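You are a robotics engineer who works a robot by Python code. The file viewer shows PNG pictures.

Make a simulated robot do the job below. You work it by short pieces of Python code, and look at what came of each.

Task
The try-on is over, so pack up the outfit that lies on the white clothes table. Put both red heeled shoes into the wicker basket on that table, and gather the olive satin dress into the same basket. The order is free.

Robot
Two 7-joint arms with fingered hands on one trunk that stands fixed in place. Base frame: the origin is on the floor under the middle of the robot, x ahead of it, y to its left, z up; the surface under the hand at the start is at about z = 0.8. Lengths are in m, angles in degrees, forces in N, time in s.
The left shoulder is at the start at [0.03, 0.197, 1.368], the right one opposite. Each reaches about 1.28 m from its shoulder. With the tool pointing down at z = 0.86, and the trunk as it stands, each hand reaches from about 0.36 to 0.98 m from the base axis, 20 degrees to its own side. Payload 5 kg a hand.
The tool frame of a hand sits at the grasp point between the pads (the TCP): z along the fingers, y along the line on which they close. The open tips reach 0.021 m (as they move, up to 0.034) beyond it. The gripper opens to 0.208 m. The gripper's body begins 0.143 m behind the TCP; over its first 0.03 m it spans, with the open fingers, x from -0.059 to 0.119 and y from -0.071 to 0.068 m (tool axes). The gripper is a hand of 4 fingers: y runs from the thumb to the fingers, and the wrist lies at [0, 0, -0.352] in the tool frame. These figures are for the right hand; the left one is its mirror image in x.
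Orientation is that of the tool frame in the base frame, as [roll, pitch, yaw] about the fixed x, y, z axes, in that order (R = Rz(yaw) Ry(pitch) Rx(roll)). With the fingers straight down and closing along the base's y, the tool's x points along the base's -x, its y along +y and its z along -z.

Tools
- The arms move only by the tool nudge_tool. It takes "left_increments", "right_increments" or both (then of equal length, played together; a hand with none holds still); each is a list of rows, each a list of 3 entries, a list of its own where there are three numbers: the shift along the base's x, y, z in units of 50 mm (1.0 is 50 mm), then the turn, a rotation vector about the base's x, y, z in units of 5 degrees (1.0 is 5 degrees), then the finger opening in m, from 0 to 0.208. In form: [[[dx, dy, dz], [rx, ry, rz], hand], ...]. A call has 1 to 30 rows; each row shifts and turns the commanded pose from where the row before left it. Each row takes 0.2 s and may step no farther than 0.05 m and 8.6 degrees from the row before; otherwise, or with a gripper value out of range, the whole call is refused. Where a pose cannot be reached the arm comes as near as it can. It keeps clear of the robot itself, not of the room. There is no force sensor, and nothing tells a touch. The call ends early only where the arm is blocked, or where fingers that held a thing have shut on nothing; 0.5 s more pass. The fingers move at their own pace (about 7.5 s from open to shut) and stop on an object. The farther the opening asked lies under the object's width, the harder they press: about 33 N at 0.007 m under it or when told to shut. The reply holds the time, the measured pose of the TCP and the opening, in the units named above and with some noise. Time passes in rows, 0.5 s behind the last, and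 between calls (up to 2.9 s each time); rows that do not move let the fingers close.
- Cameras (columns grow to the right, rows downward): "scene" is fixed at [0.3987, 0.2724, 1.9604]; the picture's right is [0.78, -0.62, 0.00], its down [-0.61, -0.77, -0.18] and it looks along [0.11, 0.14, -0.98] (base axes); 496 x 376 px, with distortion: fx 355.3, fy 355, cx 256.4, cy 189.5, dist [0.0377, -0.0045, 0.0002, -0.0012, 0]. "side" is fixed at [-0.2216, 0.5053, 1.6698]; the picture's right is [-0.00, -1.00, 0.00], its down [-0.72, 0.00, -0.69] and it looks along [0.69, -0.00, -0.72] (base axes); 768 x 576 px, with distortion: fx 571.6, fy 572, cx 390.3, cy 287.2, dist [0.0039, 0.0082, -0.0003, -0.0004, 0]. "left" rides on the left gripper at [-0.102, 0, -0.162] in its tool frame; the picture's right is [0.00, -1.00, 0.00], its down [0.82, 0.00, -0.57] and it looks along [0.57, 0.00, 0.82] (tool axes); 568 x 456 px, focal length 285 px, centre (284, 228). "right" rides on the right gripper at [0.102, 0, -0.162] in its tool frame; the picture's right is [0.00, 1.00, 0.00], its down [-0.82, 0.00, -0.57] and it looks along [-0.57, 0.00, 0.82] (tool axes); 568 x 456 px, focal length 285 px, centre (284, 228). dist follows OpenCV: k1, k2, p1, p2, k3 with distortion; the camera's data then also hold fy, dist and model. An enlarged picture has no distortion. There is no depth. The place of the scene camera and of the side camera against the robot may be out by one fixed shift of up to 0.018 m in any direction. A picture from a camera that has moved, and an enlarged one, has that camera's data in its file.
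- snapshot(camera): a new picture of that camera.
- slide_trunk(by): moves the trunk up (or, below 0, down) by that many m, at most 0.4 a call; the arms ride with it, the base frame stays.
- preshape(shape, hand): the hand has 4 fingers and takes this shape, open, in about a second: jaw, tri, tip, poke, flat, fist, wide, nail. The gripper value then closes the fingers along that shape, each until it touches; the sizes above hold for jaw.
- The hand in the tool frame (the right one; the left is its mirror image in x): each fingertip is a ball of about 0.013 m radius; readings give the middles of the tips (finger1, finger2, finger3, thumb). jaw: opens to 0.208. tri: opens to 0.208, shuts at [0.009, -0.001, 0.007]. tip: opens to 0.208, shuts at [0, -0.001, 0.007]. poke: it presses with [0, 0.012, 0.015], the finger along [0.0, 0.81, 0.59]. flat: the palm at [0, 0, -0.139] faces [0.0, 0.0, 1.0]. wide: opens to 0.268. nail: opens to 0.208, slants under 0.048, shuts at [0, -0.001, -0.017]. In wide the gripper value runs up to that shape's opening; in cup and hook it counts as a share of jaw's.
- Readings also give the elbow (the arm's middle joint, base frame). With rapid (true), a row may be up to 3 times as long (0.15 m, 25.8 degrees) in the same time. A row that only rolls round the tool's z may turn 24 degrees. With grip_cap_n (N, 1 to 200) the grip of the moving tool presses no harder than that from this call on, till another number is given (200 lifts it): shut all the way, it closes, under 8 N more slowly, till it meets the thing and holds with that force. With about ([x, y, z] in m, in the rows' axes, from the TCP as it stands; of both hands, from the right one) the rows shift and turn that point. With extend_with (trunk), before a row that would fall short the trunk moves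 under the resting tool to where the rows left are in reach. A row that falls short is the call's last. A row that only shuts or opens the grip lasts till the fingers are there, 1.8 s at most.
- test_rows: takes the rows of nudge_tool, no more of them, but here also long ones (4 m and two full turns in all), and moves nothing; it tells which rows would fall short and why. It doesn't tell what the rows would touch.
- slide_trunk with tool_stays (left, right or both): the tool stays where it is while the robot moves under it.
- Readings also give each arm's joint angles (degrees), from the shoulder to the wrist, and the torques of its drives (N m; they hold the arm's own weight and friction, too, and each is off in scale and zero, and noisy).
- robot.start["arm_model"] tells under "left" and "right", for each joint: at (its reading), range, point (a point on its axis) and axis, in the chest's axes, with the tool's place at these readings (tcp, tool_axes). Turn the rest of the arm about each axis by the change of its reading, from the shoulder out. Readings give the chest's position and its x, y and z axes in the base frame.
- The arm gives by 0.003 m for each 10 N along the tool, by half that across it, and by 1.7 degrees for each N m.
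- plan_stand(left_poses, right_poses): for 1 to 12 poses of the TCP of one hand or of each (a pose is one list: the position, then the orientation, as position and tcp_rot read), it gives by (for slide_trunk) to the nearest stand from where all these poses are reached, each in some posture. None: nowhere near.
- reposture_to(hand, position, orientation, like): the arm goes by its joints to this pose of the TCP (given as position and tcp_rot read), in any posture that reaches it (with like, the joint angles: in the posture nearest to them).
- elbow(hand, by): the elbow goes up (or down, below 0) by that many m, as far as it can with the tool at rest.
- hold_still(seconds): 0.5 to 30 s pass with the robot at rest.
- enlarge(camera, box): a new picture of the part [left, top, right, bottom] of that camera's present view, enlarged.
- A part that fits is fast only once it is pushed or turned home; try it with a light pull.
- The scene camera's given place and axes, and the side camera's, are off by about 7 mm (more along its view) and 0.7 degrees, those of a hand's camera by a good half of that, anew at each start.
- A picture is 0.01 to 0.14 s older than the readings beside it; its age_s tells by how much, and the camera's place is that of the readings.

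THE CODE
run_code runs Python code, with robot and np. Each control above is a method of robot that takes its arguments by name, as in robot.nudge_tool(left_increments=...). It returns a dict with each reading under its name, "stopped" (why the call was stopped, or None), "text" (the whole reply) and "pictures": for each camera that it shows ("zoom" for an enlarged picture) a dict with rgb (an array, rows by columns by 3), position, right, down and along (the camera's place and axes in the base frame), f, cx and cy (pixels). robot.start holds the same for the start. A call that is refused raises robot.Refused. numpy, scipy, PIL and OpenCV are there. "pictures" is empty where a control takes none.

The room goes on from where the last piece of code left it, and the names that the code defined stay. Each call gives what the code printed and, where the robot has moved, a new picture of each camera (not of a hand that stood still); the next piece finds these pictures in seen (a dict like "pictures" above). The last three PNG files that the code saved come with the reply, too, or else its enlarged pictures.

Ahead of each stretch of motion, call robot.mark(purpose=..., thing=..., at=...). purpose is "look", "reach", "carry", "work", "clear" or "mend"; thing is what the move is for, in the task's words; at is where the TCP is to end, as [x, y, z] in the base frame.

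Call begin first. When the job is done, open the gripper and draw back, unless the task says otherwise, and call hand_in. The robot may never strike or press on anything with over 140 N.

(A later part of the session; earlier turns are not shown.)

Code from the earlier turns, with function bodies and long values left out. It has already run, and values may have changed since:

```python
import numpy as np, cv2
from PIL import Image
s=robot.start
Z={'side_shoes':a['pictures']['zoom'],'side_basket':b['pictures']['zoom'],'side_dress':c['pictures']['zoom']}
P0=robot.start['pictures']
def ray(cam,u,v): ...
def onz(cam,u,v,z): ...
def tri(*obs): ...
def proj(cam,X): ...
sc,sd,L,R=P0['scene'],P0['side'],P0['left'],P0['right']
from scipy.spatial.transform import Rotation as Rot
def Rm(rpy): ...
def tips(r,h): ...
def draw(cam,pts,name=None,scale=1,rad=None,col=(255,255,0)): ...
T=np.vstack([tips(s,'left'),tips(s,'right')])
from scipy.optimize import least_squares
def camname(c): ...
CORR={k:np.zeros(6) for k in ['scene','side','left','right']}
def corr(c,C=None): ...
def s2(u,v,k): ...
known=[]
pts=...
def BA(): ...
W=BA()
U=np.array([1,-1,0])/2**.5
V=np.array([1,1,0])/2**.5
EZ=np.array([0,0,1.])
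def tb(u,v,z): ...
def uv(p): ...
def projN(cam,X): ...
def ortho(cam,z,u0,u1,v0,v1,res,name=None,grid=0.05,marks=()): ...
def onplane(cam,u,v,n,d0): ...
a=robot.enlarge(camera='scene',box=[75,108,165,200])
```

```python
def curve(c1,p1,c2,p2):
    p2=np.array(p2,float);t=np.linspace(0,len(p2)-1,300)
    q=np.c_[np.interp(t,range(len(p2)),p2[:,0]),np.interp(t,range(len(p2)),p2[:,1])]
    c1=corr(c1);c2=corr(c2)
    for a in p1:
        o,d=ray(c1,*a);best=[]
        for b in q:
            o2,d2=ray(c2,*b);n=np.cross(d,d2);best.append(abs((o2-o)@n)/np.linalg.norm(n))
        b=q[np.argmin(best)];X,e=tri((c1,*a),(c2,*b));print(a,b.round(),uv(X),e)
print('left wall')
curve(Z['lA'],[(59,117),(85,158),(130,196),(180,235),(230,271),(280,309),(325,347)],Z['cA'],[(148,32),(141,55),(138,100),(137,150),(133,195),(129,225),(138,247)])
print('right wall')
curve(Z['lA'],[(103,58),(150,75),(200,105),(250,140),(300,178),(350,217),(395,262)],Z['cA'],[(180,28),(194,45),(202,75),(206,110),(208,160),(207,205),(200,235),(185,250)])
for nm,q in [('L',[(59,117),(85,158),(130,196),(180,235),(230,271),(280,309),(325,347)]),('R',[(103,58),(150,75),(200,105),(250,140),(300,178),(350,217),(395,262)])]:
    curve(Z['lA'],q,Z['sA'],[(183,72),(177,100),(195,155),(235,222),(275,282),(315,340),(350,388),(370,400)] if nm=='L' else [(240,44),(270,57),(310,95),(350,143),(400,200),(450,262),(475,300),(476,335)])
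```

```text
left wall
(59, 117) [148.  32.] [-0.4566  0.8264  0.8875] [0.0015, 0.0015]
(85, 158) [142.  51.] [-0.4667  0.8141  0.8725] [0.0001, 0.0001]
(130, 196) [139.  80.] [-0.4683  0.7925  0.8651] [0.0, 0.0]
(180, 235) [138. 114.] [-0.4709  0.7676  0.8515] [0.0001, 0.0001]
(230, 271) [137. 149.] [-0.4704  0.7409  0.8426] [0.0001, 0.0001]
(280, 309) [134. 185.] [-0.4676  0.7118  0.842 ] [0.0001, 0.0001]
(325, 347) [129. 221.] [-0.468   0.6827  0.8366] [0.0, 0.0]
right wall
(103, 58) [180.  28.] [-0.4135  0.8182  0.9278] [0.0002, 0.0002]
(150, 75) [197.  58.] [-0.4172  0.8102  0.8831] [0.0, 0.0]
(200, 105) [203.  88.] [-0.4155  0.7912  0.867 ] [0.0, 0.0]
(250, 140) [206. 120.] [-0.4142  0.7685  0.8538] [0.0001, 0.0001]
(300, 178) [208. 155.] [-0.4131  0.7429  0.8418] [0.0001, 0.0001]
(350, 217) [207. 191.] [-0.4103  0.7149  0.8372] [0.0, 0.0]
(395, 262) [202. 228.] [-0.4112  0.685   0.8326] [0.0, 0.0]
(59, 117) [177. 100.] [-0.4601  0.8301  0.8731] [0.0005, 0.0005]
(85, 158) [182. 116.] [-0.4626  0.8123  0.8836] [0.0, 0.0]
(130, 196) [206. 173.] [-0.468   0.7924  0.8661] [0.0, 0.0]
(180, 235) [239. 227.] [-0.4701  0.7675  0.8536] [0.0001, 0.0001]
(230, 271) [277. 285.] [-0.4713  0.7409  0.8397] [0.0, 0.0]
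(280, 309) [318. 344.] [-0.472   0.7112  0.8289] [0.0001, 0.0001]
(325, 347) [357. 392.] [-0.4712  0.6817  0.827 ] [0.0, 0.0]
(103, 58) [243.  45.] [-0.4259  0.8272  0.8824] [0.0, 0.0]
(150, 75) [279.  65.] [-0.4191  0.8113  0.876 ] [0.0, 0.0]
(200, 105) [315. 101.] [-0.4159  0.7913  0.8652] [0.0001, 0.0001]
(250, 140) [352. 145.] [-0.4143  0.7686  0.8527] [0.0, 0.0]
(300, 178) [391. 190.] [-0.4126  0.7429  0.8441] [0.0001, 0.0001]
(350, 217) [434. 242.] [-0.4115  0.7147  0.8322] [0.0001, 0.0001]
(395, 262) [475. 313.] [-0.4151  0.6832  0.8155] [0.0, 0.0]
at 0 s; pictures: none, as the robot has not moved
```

```python
R0=np.diag([-1.,1,-1])
def rv(ax,deg): return Rot.from_rotvec(np.array(ax)*np.radians(deg)).as_matrix()
def ori(yaw=0,pitch=0,roll=0): return rv(EZ,yaw)@rv(V,roll)@rv(U,pitch)@rv(EZ,45)@R0
CMD={h:[np.array(s[h+'_position']),R0.copy(),0.208] for h in('left','right')}
from scipy.interpolate import PchipInterpolator
from scipy.spatial.transform import Slerp
def mkrows(h,wps,n,ease=True,g_now=None,smooth=0.04):
    # wps: list of (pos,R,opening); flowing path through them
    p0,Rr0,g0=CMD[h];Ps=[p0];Rs=[Rr0];Gs=[g0]
    for p,Rr,g in wps:
        Ps.append(np.array(p) if p is not None else Ps[-1]);Rs.append(Rr if Rr is not None else Rs[-1]);Gs.append(g if g is not None else Gs[-1])
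    Ps=np.array(Ps);RR=Rot.from_matrix(np.array(Rs))
    d=[max(np.linalg.norm(Ps[i+1]-Ps[i]),(RR[i+1]*RR[i].inv()).magnitude()*0.33,1e-4) for i in range(len(wps))]
    S=np.r_[0,np.cumsum(d)];t=np.linspace(0,1,n+1)
    if ease:
        tt=np.linspace(0,1,401);vel=np.minimum(1,np.minimum(tt,1-tt)/0.25+0.05);c=np.cumsum(vel);c=(c-c[0])/(c[-1]-c[0]);t=np.interp(t,tt,c)
    ss=np.clip(t*S[-1],0,S[-1])
    P=[]
    for x in ss:
        w=min(smooth,x,S[-1]-x);xs=np.linspace(x-w,x+w,11)
        P.append([np.interp(xs,S,Ps[:,k]).mean() for k in range(3)])
    P=np.array(P);Q=Slerp(S,RR)(ss);G=np.interp(ss,S,Gs)
    if g_now is not None: G[:]=g_now
    rows=[[list(map(float,(P[i+1]-P[i])/0.05)),list(map(float,np.degrees((Q[i+1]*Q[i].inv()).as_rotvec())/5)),float(G[i+1])] for i in range(n)]
    return rows,[Ps[-1],Rs[-1],float(G[-1])]
def rep(r,h):
    p=np.array(r[h+'_position']);Rr=Rm(r[h+'_tcp_rot'])
    print(h,'t',r['t'],'stopped',r['stopped'],'uvz',uv(p),'err',uv(p-CMD[h][0]),'rot err',uv(np.degrees(Rot.from_matrix(Rr@CMD[h][1].T).as_rotvec())).round(2),'w',r[h+'_gripper_width'])
    print(' tips',r[h+'_fingertips']);print(' q',r[h+'_joint angles'],'tau',r[h+'_joint torques'],'elbow',uv(np.array(r[h+'_elbow'])),'chest',r.get('chest position'))
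def go(h,wps,n,ease=True,g_now=None,smooth=0.04,**kw):
    global last
    rows,end=mkrows(h,wps,n,ease,g_now,smooth)
    r=robot.nudge_tool(**{h+'_increments':rows},**kw);CMD[h]=end;last=r;rep(r,h)
    if r['stopped']: print(r['text'])
    return r
def test(h,wps,n=30):
    rows,end=mkrows(h,wps,n,False);print(robot.test_rows(**{h+'_increments':rows})['text'])
preA=tb(-0.471,0.74,0.91)
test('left',[(preA,ori(0,15,4),0.036),(tb(-0.471,0.75,0.84),None,None),(tb(-0.471,0.75,1.0),None,None),(tb(-0.1,0.8,1.0),ori(-9,15,0),None),(tb(-0.1,0.8,0.85),None,None)])
robot.mark(purpose='reach',thing='outer red heeled shoe',at=list(map(float,tb(-0.471,0.75,0.843))))
r=go('left',[(preA,ori(0,15,4),0.036)],24,g_now=0.036)
print(r['text'])
```

```text
every row is in reach
left fingertips at the last pose, as now bent (base frame): [[0.456, 0.751, 0.855], [0.427, 0.73, 0.845], [0.399, 0.709, 0.835], [0.567, 0.538, 0.847]]
left t 6.1 stopped None uvz [-0.469   0.7387  0.9129] err [ 0.002  -0.0013  0.0029] rot err [ 0.04  0.06 -0.01] w 0.0364
 tips [[-0.0374, 0.0309, 0.0082], [-0.0001, 0.0306, 0.0083], [0.0376, 0.03, 0.0075], [0.0, -0.0327, 0.0055]]
 q [74.5, 28.7, -6.0, 110.8, 37.4, 7.5, 18.4] tau [-4.74, -46.47, -5.19, -9.71, -0.07, -1.29, 0.33] elbow [-0.3396  0.4755  1.6524] chest [0.0039, 0.0037, 1.3664]
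t: 6.1
left_position: [0.1907, 0.854, 0.9129]
left_tcp_rot: [175.8, 15.0, -136.1]
left_gripper_width: 0.0364
left_shape: jaw
left_fingertips: [[-0.0374, 0.0309, 0.0082], [-0.0001, 0.0306, 0.0083], [0.0376, 0.03, 0.0075], [0.0, -0.0327, 0.0055]]
left_joint angles: [74.5, 28.7, -6.0, 110.8, 37.4, 7.5, 18.4]
left_joint torques: [-4.74, -46.47, -5.19, -9.71, -0.07, -1.29, 0.33]
left_elbow: [0.0961, 0.5764, 1.6524]
right_position: [0.7501, 0.0694, 1.2153]
right_tcp_rot: [-179.9, -0.1, -180.0]
right_gripper_width: 0.208
right_shape: jaw
right_fingertips: [[0.0366, 0.1163, 0.0088], [-0.0003, 0.1158, 0.0095], [-0.0364, 0.1159, 0.0086], [-0.0005, -0.1194, 0.0052]]
right_joint angles: [-18.1, 47.9, 10.0, 73.5, -27.1, 70.3, -52.8]
right_joint torques: [-18.68, -62.81, 13.44, -26.61, 0.03, -0.19, -0.45]
right_elbow: [0.3891, -0.1791, 1.6821]
left joints allow a turn about the tool's z of: [290.0, -180.0]
trunk travel left (down, up): [-0.221, 0.269]
chest position: [0.0039, 0.0037, 1.3664]
chest axes: [[1.0, -0.0001, -0.0028], [0.0001, 1.0, -0.0028], [0.0028, 0.0028, 1.0]]
at 6 s; pictures: scene, left, side
```

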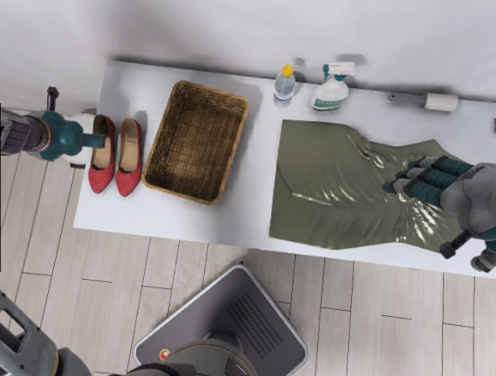

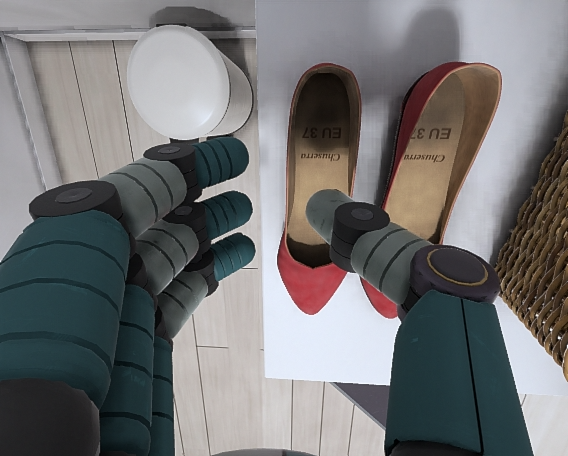

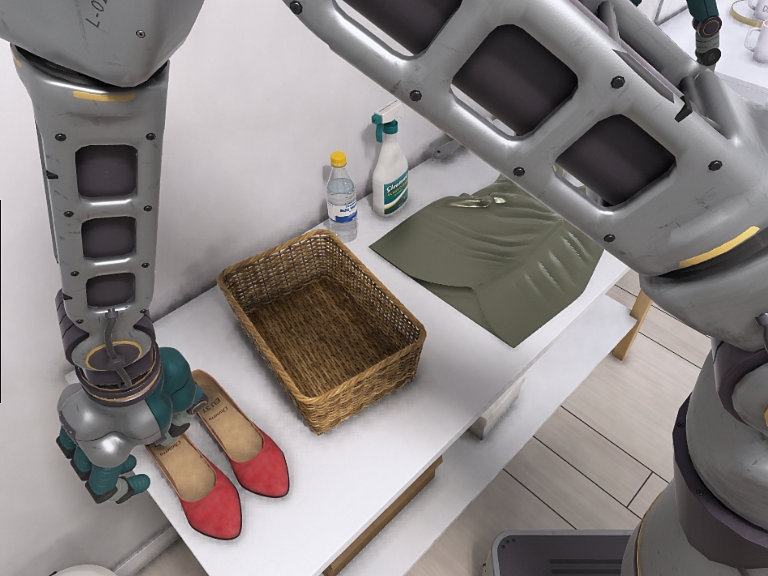

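```python
L1=seen['left'];L1['name']='left';r1=last
def toolpt(cam,r,h,u,v,x):
    Rr=Rm(r[h+'_tcp_rot']);p=np.array(r[h+'_position']);n=Rr[:,0]
    return Rr.T@(onplane(cam,u,v,n,p@n+x)-p)
for nm,q,x in [('th tip',(327,211),0),('th j3',(363,213),-0.016),('th j2',(457,266),-0.018),('f tip',(226,158),-0.037),('f j3',(167,150),-0.052),('f j2',(74,195),-0.054)]:
    print(nm,toolpt(L1,r1,'left',*q,x))
draw(corr(L1),tips(r1,'left'),'o1.png',2,0.013)
a=robot.enlarge(camera='left',box=[260,50,520,330]);Z['l1']=a['pictures']['zoom'];Z['l1']['name']='left'
Image.fromarray(cv2.resize(Z['l1']['rgb'],None,fx=2,fy=2,interpolation=cv2.INTER_CUBIC)).save('o2.png')
a=robot.enlarge(camera='side',box=[40,330,300,550]);Image.fromarray(a['pictures']['zoom']['rgb']).save('o3.png')
for n in ['A7','AC','B7','BC','Atoe','Athr','tNL']: print(n,proj(corr(Z['l1']),W[n])*2+0.5)
```

```text
th tip [-0.     -0.0307  0.0041]
th j3 [-0.016  -0.0465 -0.0241]
th j2 [-0.018  -0.0766 -0.0712]
f tip [-0.037   0.0353  0.0065]
f j3 [-0.052   0.0591 -0.0215]
f j2 [-0.054   0.0745 -0.0735]
A7 [298.8136 272.911 ]
AC [389.9916 342.185 ]
B7 [632.8849 272.5006]
BC [720.682  344.9517]
Atoe [300.1787 844.2604]
Athr [315.9174 700.8715]
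tNL [ 167.5088 1059.9299]
at 6 s; pictures: o1.png, o2.png, o3.png
```

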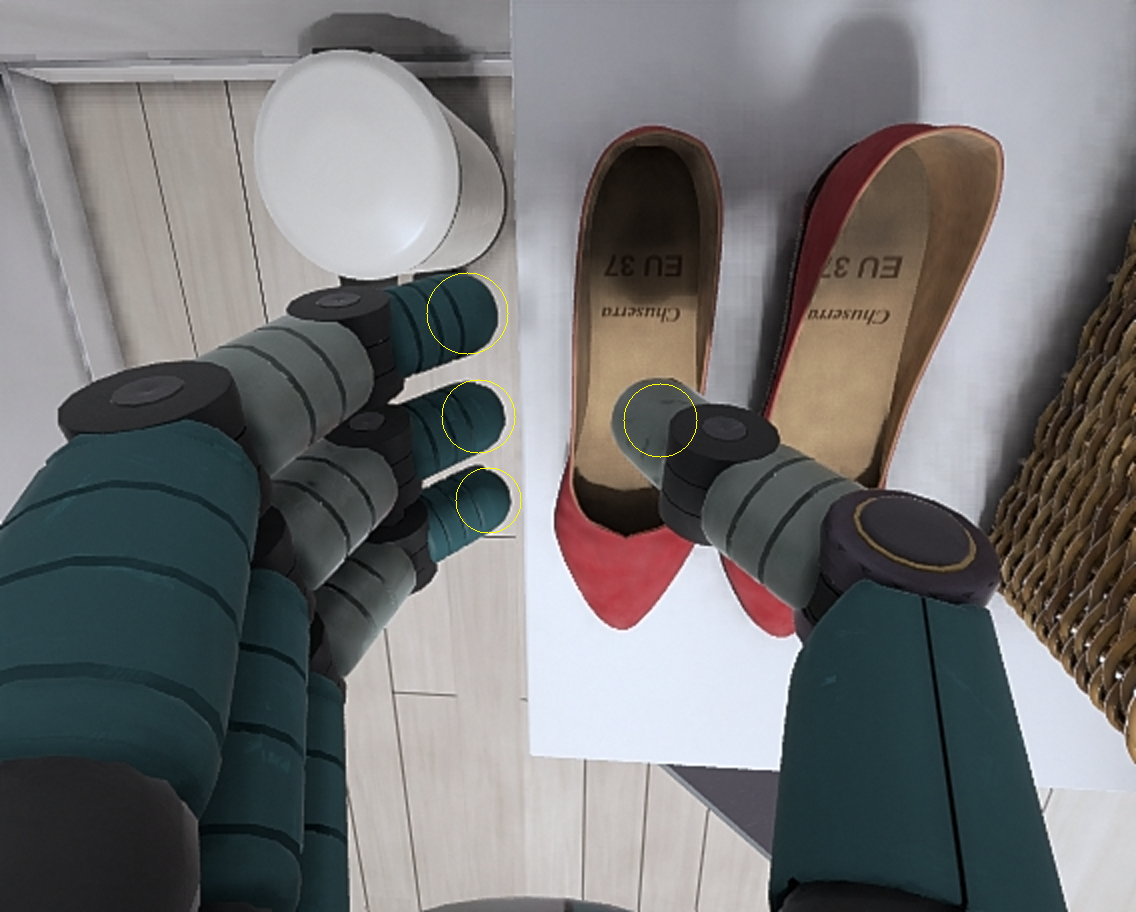

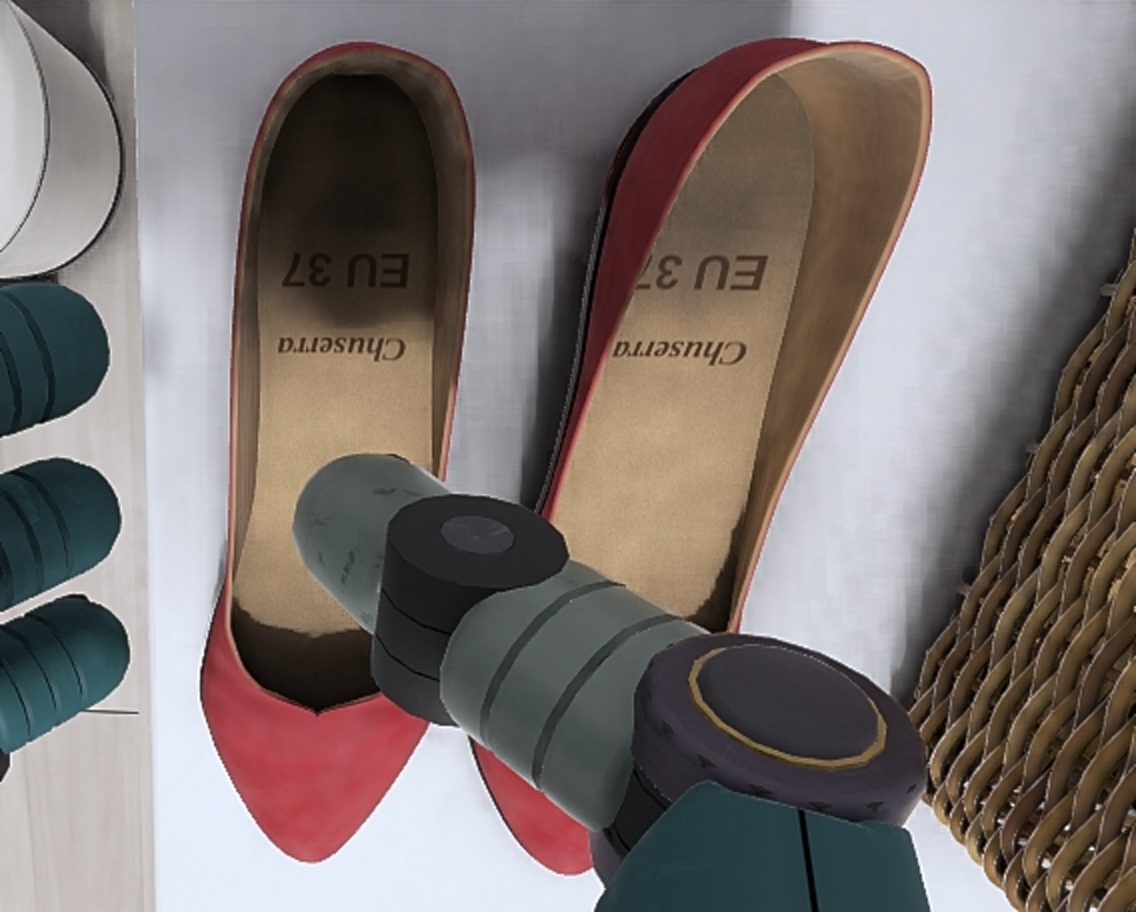

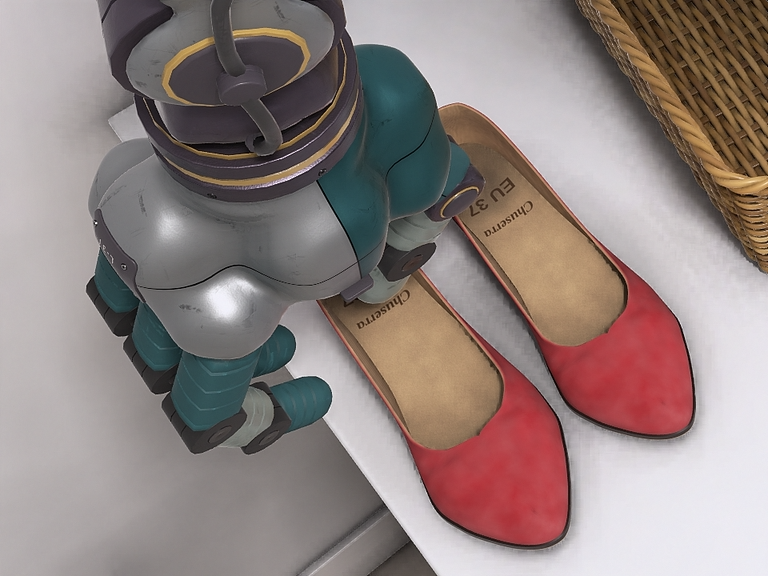

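```python
for n,q in [('A7',(294,271)),('AC',(394,350)),('BC',(735,355)),('Athr',(317,712))]: pts[n][0].append((Z['l1'],*s2(*q,2)))
pts['tNL'][0].append((L1,*s2(532,755,2)))
pts['Aa']=([(Z['l1'],*s2(284,345,2)),(Z['lA'],203,199),(Z['sA'],280,231)],False)
pts['AE']=([(Z['l1'],*s2(396,271,2)),(Z['lA'],203,118),(Z['sA'],315,158)],False)
pts['Ba']=([(Z['l1'],*s2(619,349,2)),(Z['lA'],322,45),(Z['sA'],456,105)],False)
W=BA()
for n in W: print(n,uv(W[n]),tri(*[(corr(c),u,v) for c,u,v in pts[n][0]])[1])
print('left wall')
curve(Z['lA'],[(85,158),(130,196),(180,235),(230,271),(280,309)],Z['l1'],[s2(*q,2) for q in [(280,92),(258,140),(243,215),(235,300),(232,400),(231,500),(228,600),(231,650)]])
print('right wall')
curve(Z['lA'],[(150,75),(200,105),(250,140),(300,178)],Z['l1'],[s2(*q,2) for q in [(443,72),(462,115),(472,170),(470,250),(461,340),(451,420),(444,480)]])
print('insole left edge')
curve(Z['lA'],[(105,130),(140,168),(190,207),(235,247),(275,285)],Z['l1'],[s2(*q,2) for q in [(280,125),(263,180),(257,260),(258,350),(258,430),(251,510),(236,585)]])
print('B left wall')
curve(Z['l1'],[s2(*q,2) for q in [(705,130),(665,215),(630,300),(597,385),(568,470)]],Z['sA'],[(367,0),(400,65),(440,125),(480,180),(520,232),(545,256)])
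print('B right wall')
curve(Z['l1'],[s2(*q,2) for q in [(922,160),(888,250),(845,340),(805,425),(775,500),(753,570)]],Z['side_shoes'],[(345,84),(375,112),(410,153),(450,200),(480,232),(495,258)])
```

```text
scene [ 0.0076  0.0022 -0.0195] [-1.005   0.114  -0.2456]
side [ 0.0103 -0.0025 -0.0031] [-0.0017 -0.4195 -0.008 ]
left [ 0.0023 -0.0003  0.005 ] [-0.0474  0.0706  0.0325]
right [-0.0004  0.0006 -0.0003] [-0.0401 -0.1057  0.5774]
table z 0.7987237762347665 rms 0.5327408278064595
tNL [-0.4987  0.4687  0.7985] [0.0026, 0.002, 0.0006]
tFL [-0.4994  1.0614  0.7984] [0.0003, 0.0003]
tFR [1.022  1.0698 0.7989] [0.001, 0.001]
hemF [0.1399 0.9187 0.7988] [0.0005, 0.0011, 0.0013]
hemN [0.1387 0.5119 0.799 ] [0.0015, 0.0015]
armF [0.6595 0.9077 0.8034] [0.0021, 0.0013, 0.0012]
armN [0.7049 0.525  0.8005] [0.0007, 0.0007]
strN [0.9648 0.6172 0.8004] [0.0002, 0.0002]
strF [0.9378 0.8108 0.8095] [0.0017, 0.0017]
Atoe [-0.4456  0.5859  0.8076] [0.0012, 0.0006, 0.0011]
Btoe [-0.3552  0.5852  0.8079] [0.002, 0.0014, 0.0019]
Aheel [-0.4373  0.8304  0.8887] [0.0013, 0.0025, 0.0027]
Bheel [-0.349   0.8252  0.895 ] [0.0019, 0.0019]
Athr [-0.4429  0.6575  0.8343] [0.0002, 0.0005, 0.0002, 0.0003]
Bthr [-0.3539  0.657   0.8342] [0.0004, 0.0017, 0.0014]
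A7 [-0.4538  0.7879  0.8324] [0.0007, 0.0016, 0.001]
B7 [-0.3652  0.7868  0.8372] [0.0009, 0.0009]
AC [-0.4262  0.7679  0.833 ] [0.0002, 0.0002, 0.0002]
BC [-0.3368  0.7677  0.8345] [0.0006, 0.0005, 0.0007]
bNL [-0.2578  0.6257  0.9239] [0.003, 0.0003, 0.0028]
bNR [-0.0365  0.5895  0.9184] [0.0017, 0.0017]
bFR [0.0167 0.916  0.9229] [0.0013, 0.0013]
bFL [-0.2013  0.9542  0.9184] [0.0002, 0.0002]
cap [0.1297 0.9878 1.0172] [0.0006, 0.0006]
Aa [-0.4562  0.7687  0.8321] [0.0002, 0.0001, 0.0002]
AE [-0.4272  0.7884  0.8348] [0.0002, 0.0003, 0.0001]
Ba [-0.3663  0.7686  0.8324] [0.0002, 0.0002, 0.0002]
left wall
(85, 158) [126.  82.] [-0.4634  0.8104  0.8817] [0.0001, 0.0001]
(130, 196) [119. 133.] [-0.467   0.7901  0.869 ] [0.0, 0.0]
(180, 235) [116. 185.] [-0.4686  0.7653  0.8582] [0.0001, 0.0001]
(230, 271) [115. 230.] [-0.4695  0.7391  0.8453] [0.0001, 0.0001]
(280, 309) [115. 274.] [-0.4708  0.7099  0.8323] [0.0001, 0.0001]
right wall
(150, 75) [236.  87.] [-0.4179  0.8084  0.8815] [0.0, 0.0]
(200, 105) [234. 136.] [-0.415   0.7889  0.8704] [0.0001, 0.0001]
(250, 140) [228. 184.] [-0.4133  0.7663  0.8589] [0.0001, 0.0001]
(300, 178) [223. 230.] [-0.4121  0.7411  0.8477] [0.0001, 0.0001]
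insole left edge
(105, 130) [136.  75.] [-0.4602  0.8164  0.8447] [0.0, 0.0]
(140, 168) [129. 118.] [-0.4632  0.7967  0.8415] [0.0, 0.0]
(190, 207) [129. 168.] [-0.4633  0.771   0.8328] [0.0001, 0.0001]
(235, 247) [129. 216.] [-0.4629  0.7444  0.8322] [0.0, 0.0]
(275, 285) [125. 257.] [-0.4649  0.7189  0.8269] [0.0, 0.0]
B left wall
(352.25, 64.75) [367.   0.] [-0.3706  0.8172  0.8737] [0.0013, 0.0013]
(332.25, 107.25) [379.  24.] [-0.3748  0.801   0.8737] [0.0, 0.0]
(314.75, 149.75) [396.  57.] [-0.3781  0.7832  0.87  ] [0.0001, 0.0001]
(298.25, 192.25) [422.  98.] [-0.3797  0.7628  0.8602] [0.0, 0.0]
(283.75, 234.75) [454. 144.] [-0.3809  0.7394  0.8504] [0.0, 0.0]
B right wall
(460.75, 79.75) [349.  88.] [-0.3311  0.8109  0.8852] [0.0, 0.0]
(443.75, 124.75) [372. 109.] [-0.3275  0.7941  0.8748] [0.0, 0.0]
(422.25, 169.75) [396. 136.] [-0.3258  0.7744  0.8633] [0.0, 0.0]
(402.25, 212.25) [421. 166.] [-0.3242  0.7524  0.8514] [0.0, 0.0]
(387.25, 249.75) [444. 193.] [-0.3235  0.7308  0.8436] [0.0, 0.0]
(376.25, 284.75) [466. 217.] [-0.3227  0.7091  0.8383] [0.0, 0.0]
at 6 s; pictures: none, as the robot has not moved
```

```python
CMD['left'][0]=np.array(last['left_position'])
robot.mark(purpose='reach',thing='outer red heeled shoe',at=list(map(float,tb(-0.469,0.7686,0.852))))
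r=go('left',[(tb(-0.469,0.764,0.869),ori(-4,15,0),0.024)],7,g_now=0.024)
print([uv(t) for t in tips(r,'left')])
```

```text
left t 7.8 stopped None uvz [-0.4697  0.7628  0.8698] err [-0.0007 -0.0012  0.0008] rot err [0.02 0.29 0.08] w 0.0234
 tips [[-0.0372, 0.025, 0.0078], [0.001, 0.025, 0.009], [0.0369, 0.0246, 0.0089], [0.0, -0.028, 0.0056]]
 q [78.9, 35.1, -1.9, 103.4, 36.8, 12.1, 14.7] tau [-4.69, -50.17, -3.39, -9.33, 0.21, -0.91, 0.28] elbow [-0.3677  0.4916  1.6125] chest [0.0033, 0.0033, 1.367]
[array([-0.4921,  0.8023,  0.872 ]), array([-0.4946,  0.7658,  0.861 ]), array([-0.4966,  0.7312,  0.8518]), array([-0.4417,  0.7623,  0.8642])]
at 8 s; pictures: scene, left, side
```

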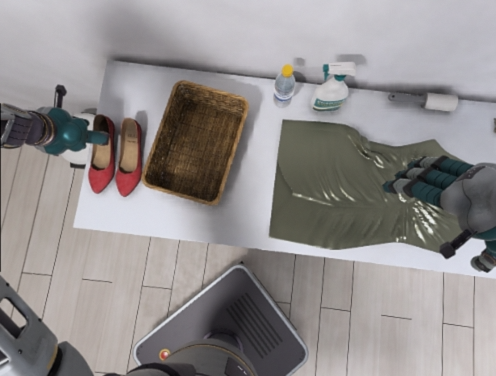

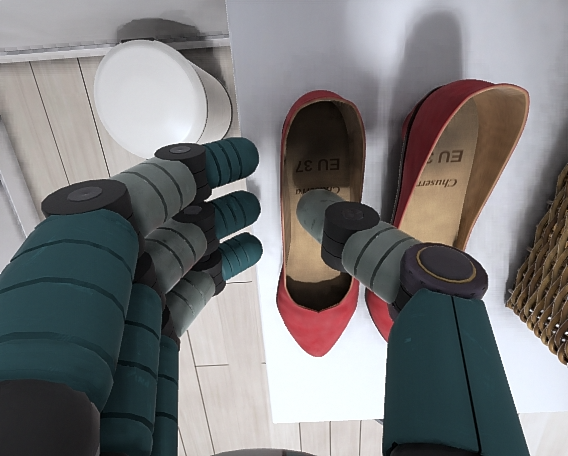

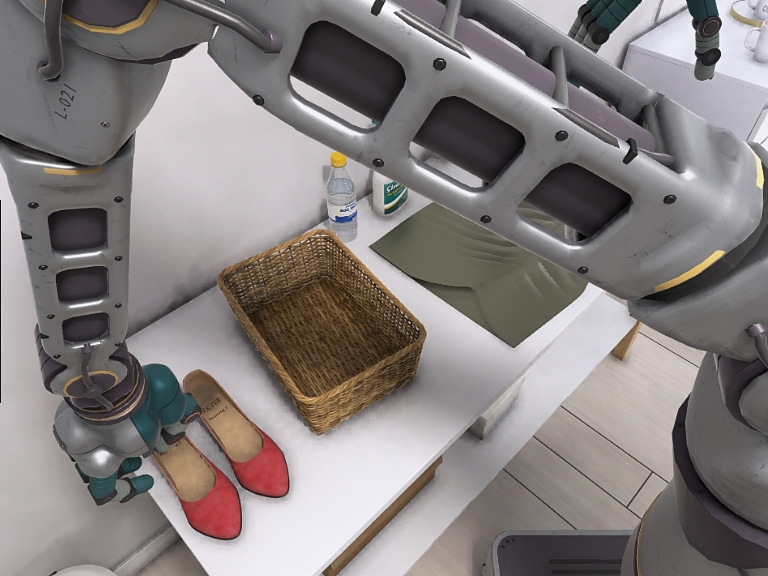

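```python
r=go('left',[(tb(-0.4685,0.769,0.852),ori(-4,15,0),0.018)],4,g_now=0.018)
print([uv(t) for t in tips(r,'left')])
```

```text
left t 9.1 stopped None uvz [-0.4686  0.7688  0.8536] err [-0.0001 -0.0002  0.0016] rot err [-0.09  0.2   0.05] w 0.0181
 tips [[-0.0362, 0.0213, 0.0077], [-0.0005, 0.0206, 0.0078], [0.0373, 0.021, 0.0084], [-0.0007, -0.0259, 0.0058]]
 q [78.9, 37.1, -1.7, 101.9, 36.9, 11.7, 14.7] tau [-4.46, -49.9, -3.14, -9.18, 0.1, -0.83, 0.34] elbow [-0.3704  0.5019  1.5971] chest [0.0033, 0.0035, 1.367]
[array([-0.4873,  0.8072,  0.8555]), array([-0.489 ,  0.7727,  0.8463]), array([-0.4919,  0.7365,  0.836 ]), array([-0.4426,  0.7692,  0.8481])]
at 9 s; pictures: scene, left, side
```

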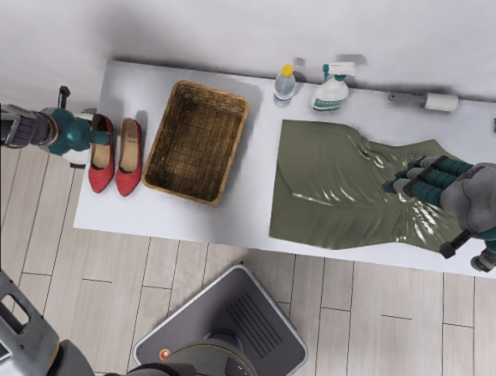

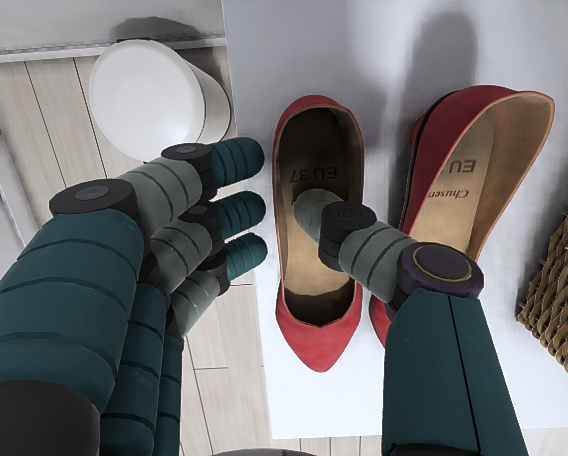

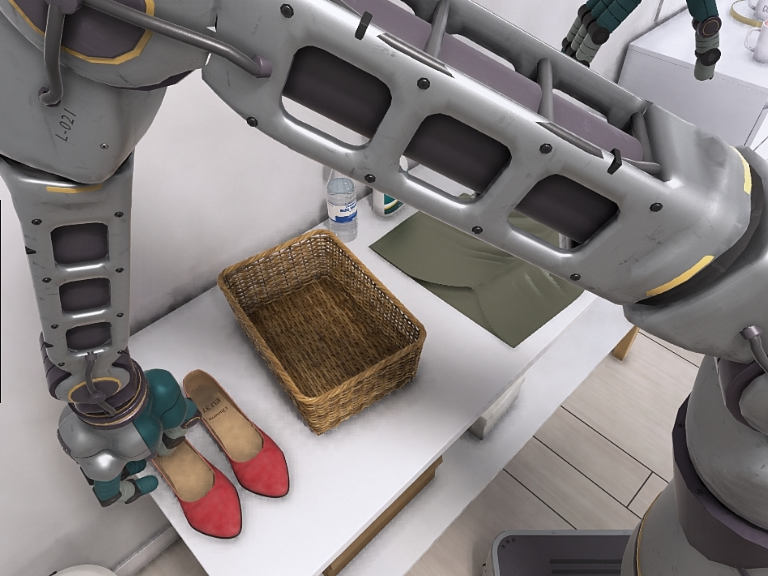

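```python
def grip(h,g,n=2,**kw):
    global last
    r=robot.nudge_tool(**{h+'_increments':[[[0,0,0],[0,0,0],g]]*n},**kw);CMD[h][2]=g;last=r;rep(r,h);return r
r=grip('left',0.0,3)
print([uv(t) for t in tips(r,'left')])
a=robot.enlarge(camera='left',box=[180,80,440,390])
```

```text
left t 10.8 stopped None uvz [-0.4692  0.7676  0.8522] err [-0.0007 -0.0014  0.0002] rot err [-0.09  0.2   0.05] w 0.005
 tips [[-0.037, 0.0119, 0.008], [-0.0002, 0.0112, 0.0084], [0.0376, 0.0108, 0.0078], [0.0003, -0.0191, 0.005]]
 q [79.0, 37.2, -1.6, 101.9, 37.0, 11.6, 14.6] tau [-4.49, -49.09, -3.97, -9.04, 0.0, -0.65, 0.34] elbow [-0.3709  0.5006  1.5913] chest [0.0033, 0.0035, 1.367]
[array([-0.4785,  0.8062,  0.854 ]), array([-0.4803,  0.7708,  0.8442]), array([-0.4824,  0.7341,  0.835 ]), array([-0.4501,  0.7673,  0.8472])]
at 11 s; pictures: scene, left, side, 021_zoom.png
```

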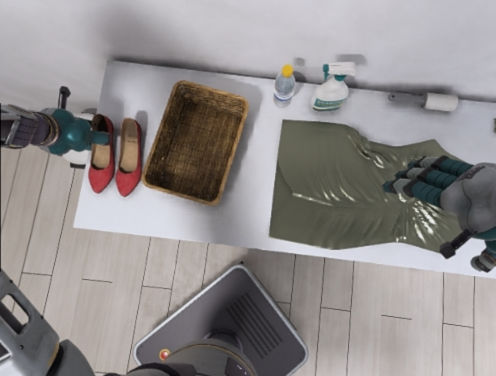

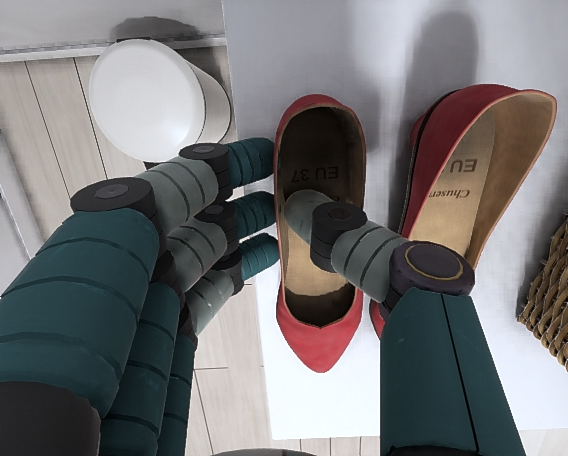

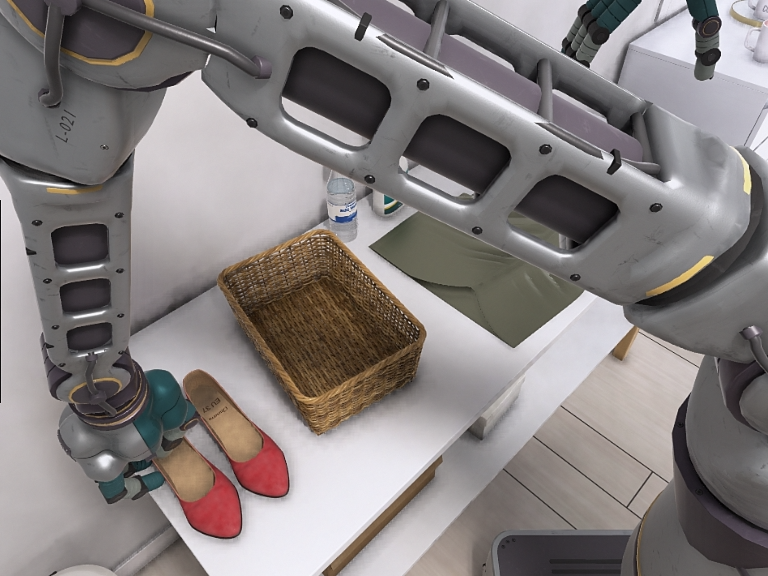

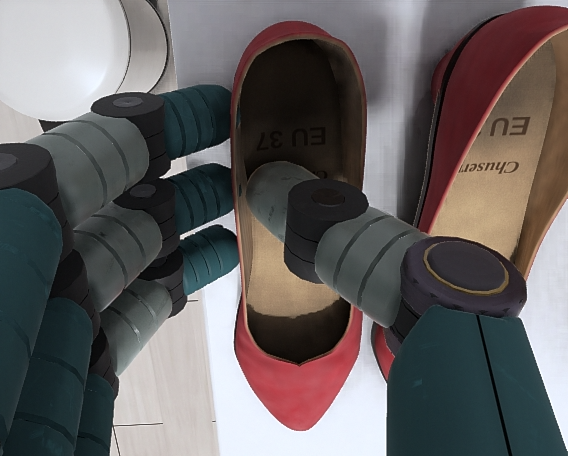

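```python
rgA=last
BC=np.array([-0.1197,0.7714]);BY=-9.3
BU=rv(EZ,BY)@U;BV=rv(EZ,BY)@V
def bk(a,b,z): return tb(*BC,z)+a*BU+b*BV
def ab(p): q=np.array(p)-tb(*BC,0);return np.array([q@BU,q@BV,q[2]])
robot.mark(purpose='carry',thing='outer red heeled shoe',at=list(map(float,bk(0.02,0.06,0.86))))
r=go('left',[(tb(-0.4685,0.769,0.90),None,0.0)],6)
```

```text
left t 12.3 stopped None uvz [-0.47    0.768   0.9008] err [-0.0015 -0.001   0.0008] rot err [0.13 0.38 0.1 ] w 0.005
 tips [[-0.0369, 0.0109, 0.0064], [-0.0002, 0.0112, 0.0084], [0.0376, 0.0108, 0.0078], [0.0003, -0.0191, 0.005]]
 q [75.9, 32.1, -5.2, 104.0, 35.9, 14.7, 17.0] tau [-5.85, -49.61, -3.99, -11.43, 0.19, -0.85, 0.31] elbow [-0.3527  0.4852  1.6299] chest [0.0033, 0.0034, 1.367]
at 12 s; pictures: scene, left, side
```

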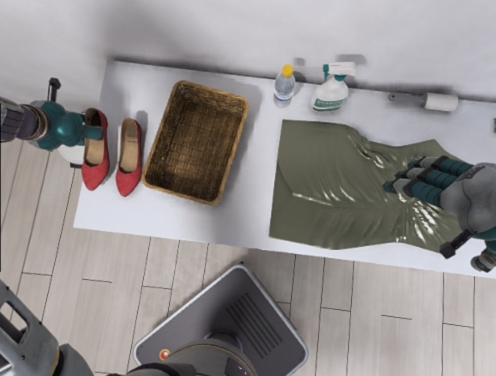

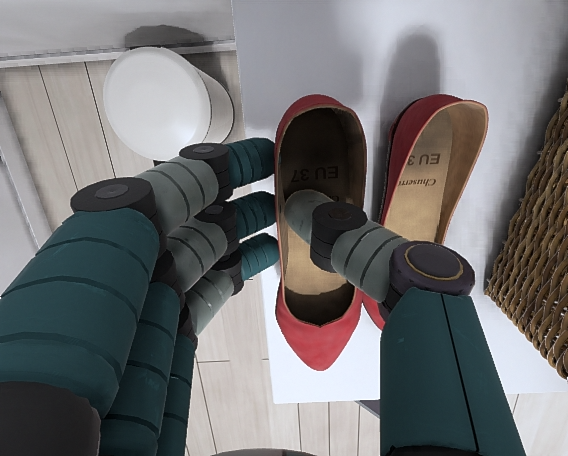

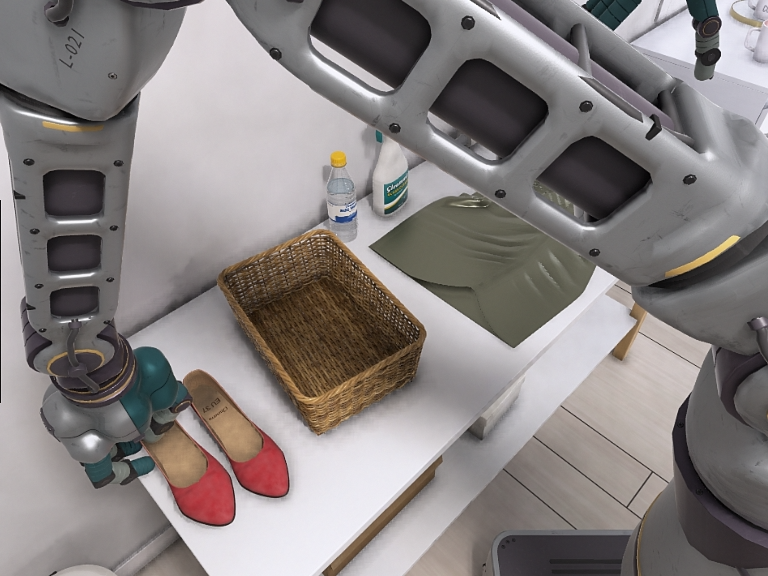

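```python
zb=corr(Z['side_basket'])
for q in [(367,541),(601,405)]: print('foot',ab(onz(zb,*q,0.799)))
print('inner floor corner',ab(onz(zb,395,160,0.806)))
r=go('left',[(tb(-0.465,0.772,1.0),ori(-5,15,0),0.0),(tb(-0.38,0.785,1.035),ori(-7,15,0),0.0),(bk(0.02,0.06,1.02),ori(-11.8,15,0),0.0)],18)
```

```text
foot [-0.1047 -0.1569  0.799 ]
foot [ 0.1003 -0.1616  0.799 ]
inner floor corner [0.1078 0.1525 0.806 ]
left t 16.4 stopped None uvz [-0.0909  0.827   1.0217] err [-0.0007 -0.0003  0.0017] rot err [-0.18  0.14  0.23] w 0.005
 tips [[-0.0369, 0.0109, 0.0064], [-0.0002, 0.0112, 0.0084], [0.0376, 0.0108, 0.0078], [0.0003, -0.0191, 0.005]]
 q [13.9, 26.2, -35.2, 114.2, 13.0, 15.1, 66.9] tau [-12.89, -37.01, -5.27, -12.85, -0.03, -1.9, 0.39] elbow [-0.109   0.476   1.7279] chest [0.0048, 0.0027, 1.3671]
at 16 s; pictures: scene, left, side
```

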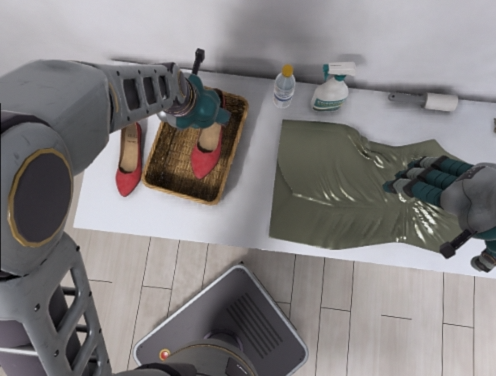

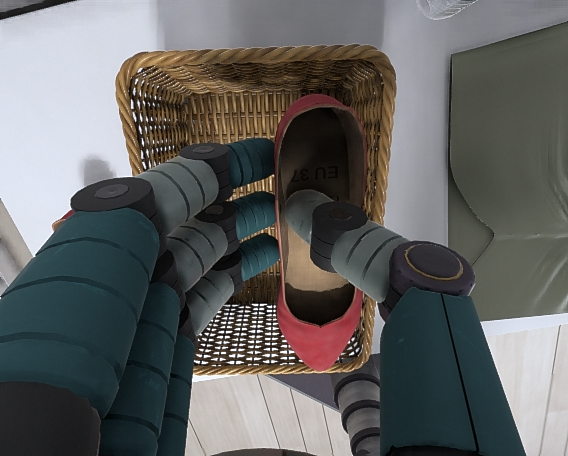

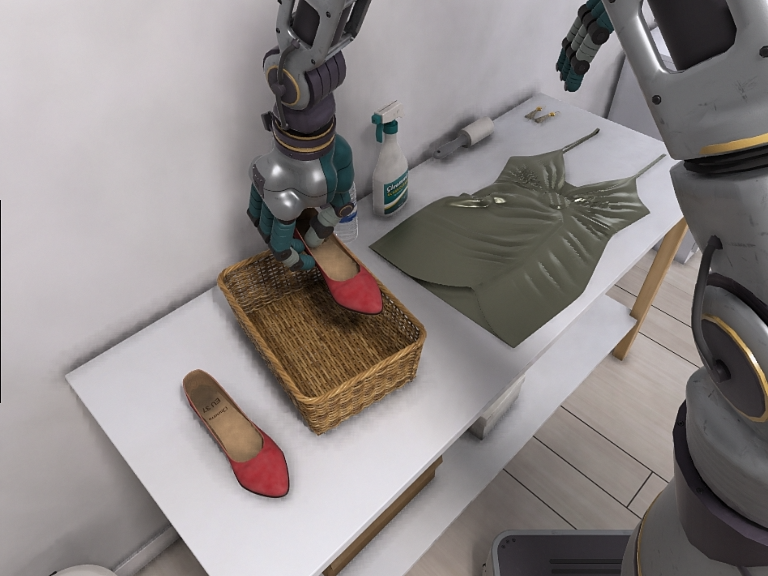

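```python
L2=seen['left'];L2['name']='left';c=corr(L2)
for q in [(131,100),(117,100),(382,100),(395,100),(250,49),(250,63),(375,200),(386,200),(250,365),(250,374)]: print(q,ab(onz(c,*q,0.921)))
print('th j2',toolpt(L2,last,'left',434,260,-0.018),toolpt(L2,last,'left',475,275,-0.014),'f j2',toolpt(L2,last,'left',113,191,-0.054),toolpt(L2,last,'left',71,200,-0.052))
print('floor corner',ab(tri((c,186,92),(corr(Z['scene_l']),284,94))[0]))
```

```text
(131, 100) [-0.1115  0.1413  0.921 ]
(117, 100) [-0.124   0.1417  0.921 ]
(382, 100) [0.1126 0.1329 0.921 ]
(395, 100) [0.1242 0.1325 0.921 ]
(250, 49) [-0.0022  0.1767  0.921 ]
(250, 63) [-0.0031  0.1663  0.921 ]
(375, 200) [0.113 0.041 0.921]
(386, 200) [0.124  0.0405 0.921 ]
(250, 365) [-0.0293 -0.1677  0.921 ]
(250, 374) [-0.0304 -0.1825  0.921 ]
th j2 [-0.018  -0.0677 -0.0636] [-0.014  -0.0843 -0.0688] f j2 [-0.054   0.0571 -0.0687] [-0.052   0.0707 -0.0715]
floor corner [-0.1096  0.162   0.7718]
at 16 s; pictures: none, as the robot has not moved
```

```python
r=go('left',[(bk(0.0195,0.06,0.863),ori(-11.8,15,0),0.0)],12)
```

```text
left t 19.1 stopped None uvz [-0.09    0.8255  0.8624] err [ 0.0007 -0.0019 -0.0006] rot err [-0.18  0.14  0.23] w 0.0049
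 tips [[-0.0372, 0.0128, 0.0084], [-0.0002, 0.0112, 0.0084], [0.0376, 0.0108, 0.0078], [0.0003, -0.0191, 0.005]]
 q [32.1, 40.2, -17.9, 110.9, 18.1, 1.3, 60.0] tau [-13.91, -45.78, -3.87, -7.91, 0.03, -1.78, 0.37] elbow [-0.1293  0.5694  1.6191] chest [0.0048, 0.0028, 1.3671]
at 19 s; pictures: scene, left, side
```

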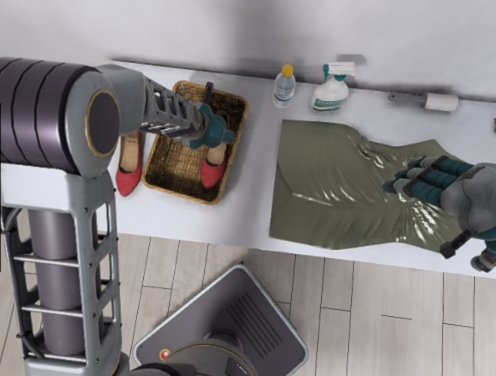

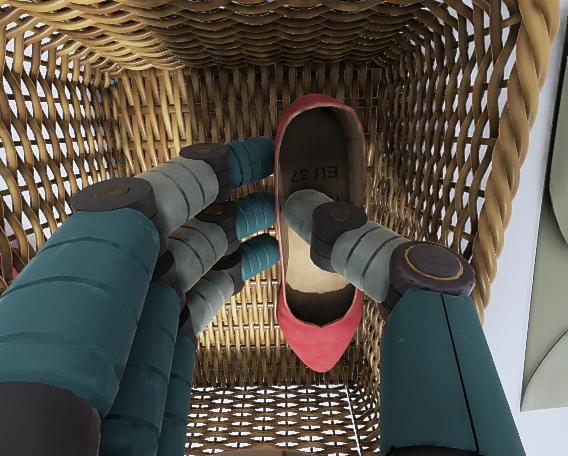

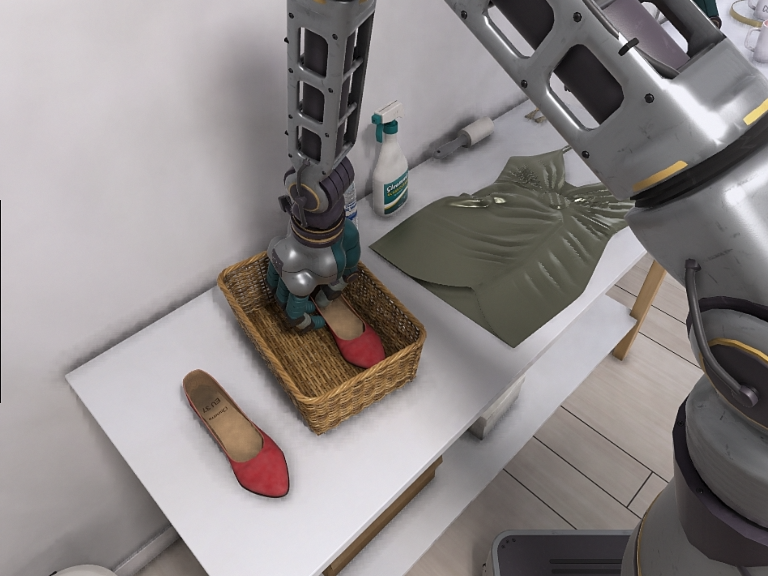

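```python
r=go('left',[(bk(0.0195,0.06,0.861),None,0.0)],1,ease=False)
robot.mark(purpose='clear',thing='outer red heeled shoe',at=list(map(float,bk(0.012,0.05,0.97))))
r=grip('left',0.018,1)
```

```text
left t 19.8 stopped None uvz [-0.0903  0.8257  0.8619] err [ 0.0005 -0.0018  0.0009] rot err [-0.18  0.14  0.23] w 0.0049
 tips [[-0.0372, 0.0128, 0.0084], [-0.0002, 0.0112, 0.0084], [0.0376, 0.0108, 0.0078], [0.0003, -0.0191, 0.005]]
 q [32.5, 40.4, -17.6, 110.7, 18.0, 1.2, 59.9] tau [-13.53, -46.09, -3.45, -8.08, -0.11, -1.85, 0.26] elbow [-0.1324  0.5704  1.6192] chest [0.0049, 0.0029, 1.3671]
left t 21.1 stopped None uvz [-0.09    0.826   0.8617] err [ 0.0007 -0.0015  0.0007] rot err [-0.35 -0.22  0.02] w 0.0177
 tips [[-0.0371, 0.0205, 0.0087], [0.0002, 0.0223, 0.0082], [0.0365, 0.0206, 0.0086], [0.0001, -0.0249, 0.007]]
 q [32.6, 40.5, -17.6, 110.6, 18.0, 1.5, 59.9] tau [-13.76, -44.45, -3.55, -7.98, -0.14, -1.68, 0.31] elbow [-0.1307  0.571   1.6172] chest [0.0047, 0.0027, 1.3671]
at 21 s; pictures: scene, left, side
```

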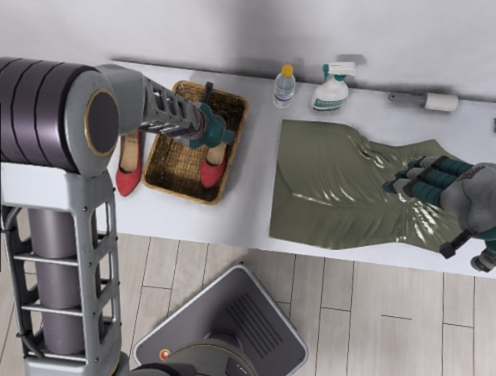

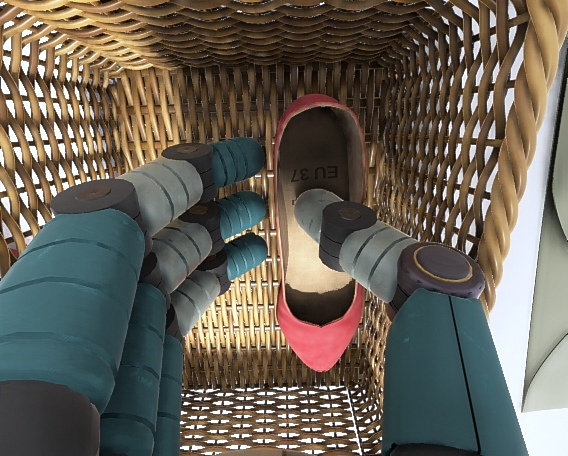

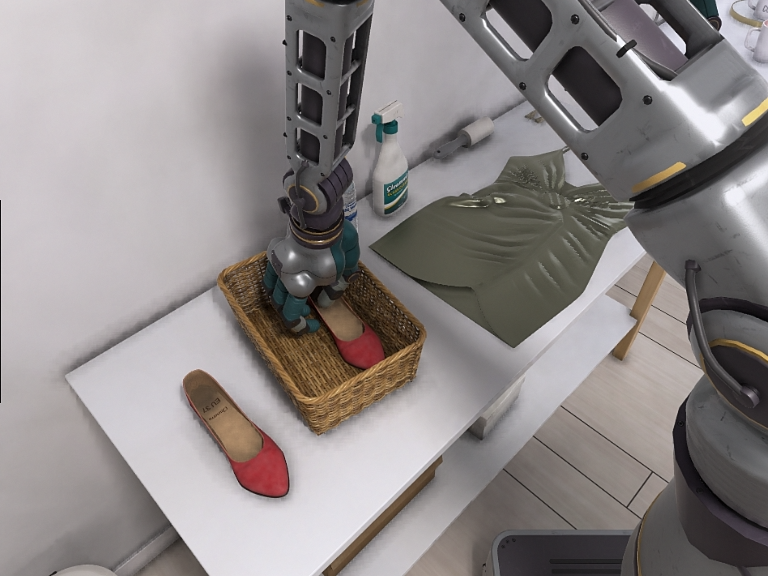

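```python
robot.mark(purpose='reach',thing='second red heeled shoe',at=list(map(float,tb(-0.379,0.769,0.852))))
r=go('left',[(bk(0.017,0.055,0.90),ori(-11.8,15,0),0.018),(bk(0.005,0.04,0.99),ori(-11,15,0),0.018),(tb(-0.375,0.755,0.99),ori(-4,15,0),0.018),(tb(-0.379,0.762,0.885),ori(-4,15,0),0.018)],20)
c=seen['left'];c['name']='left'
draw(corr(c),[W['Ba'],W['BC'],W['Bthr'],W['Btoe']],'o1.png',2);
```

```text
left t 25.6 stopped None uvz [-0.3798  0.7612  0.886 ] err [-0.0008 -0.0008  0.001 ] rot err [ 0.   0.  -0.1] w 0.0181
 tips [[-0.0371, 0.0205, 0.0087], [0.0002, 0.0223, 0.0082], [0.037, 0.0213, 0.0088], [0.0001, -0.0249, 0.007]]
 q [74.4, 31.3, 1.3, 111.8, 23.6, 5.4, 32.7] tau [-5.84, -46.37, -1.72, -8.3, -0.07, -1.16, 0.33] elbow [-0.3388  0.4922  1.6364] chest [0.0053, 0.0042, 1.3666]
at 26 s; pictures: scene, left, side, o1.png
```

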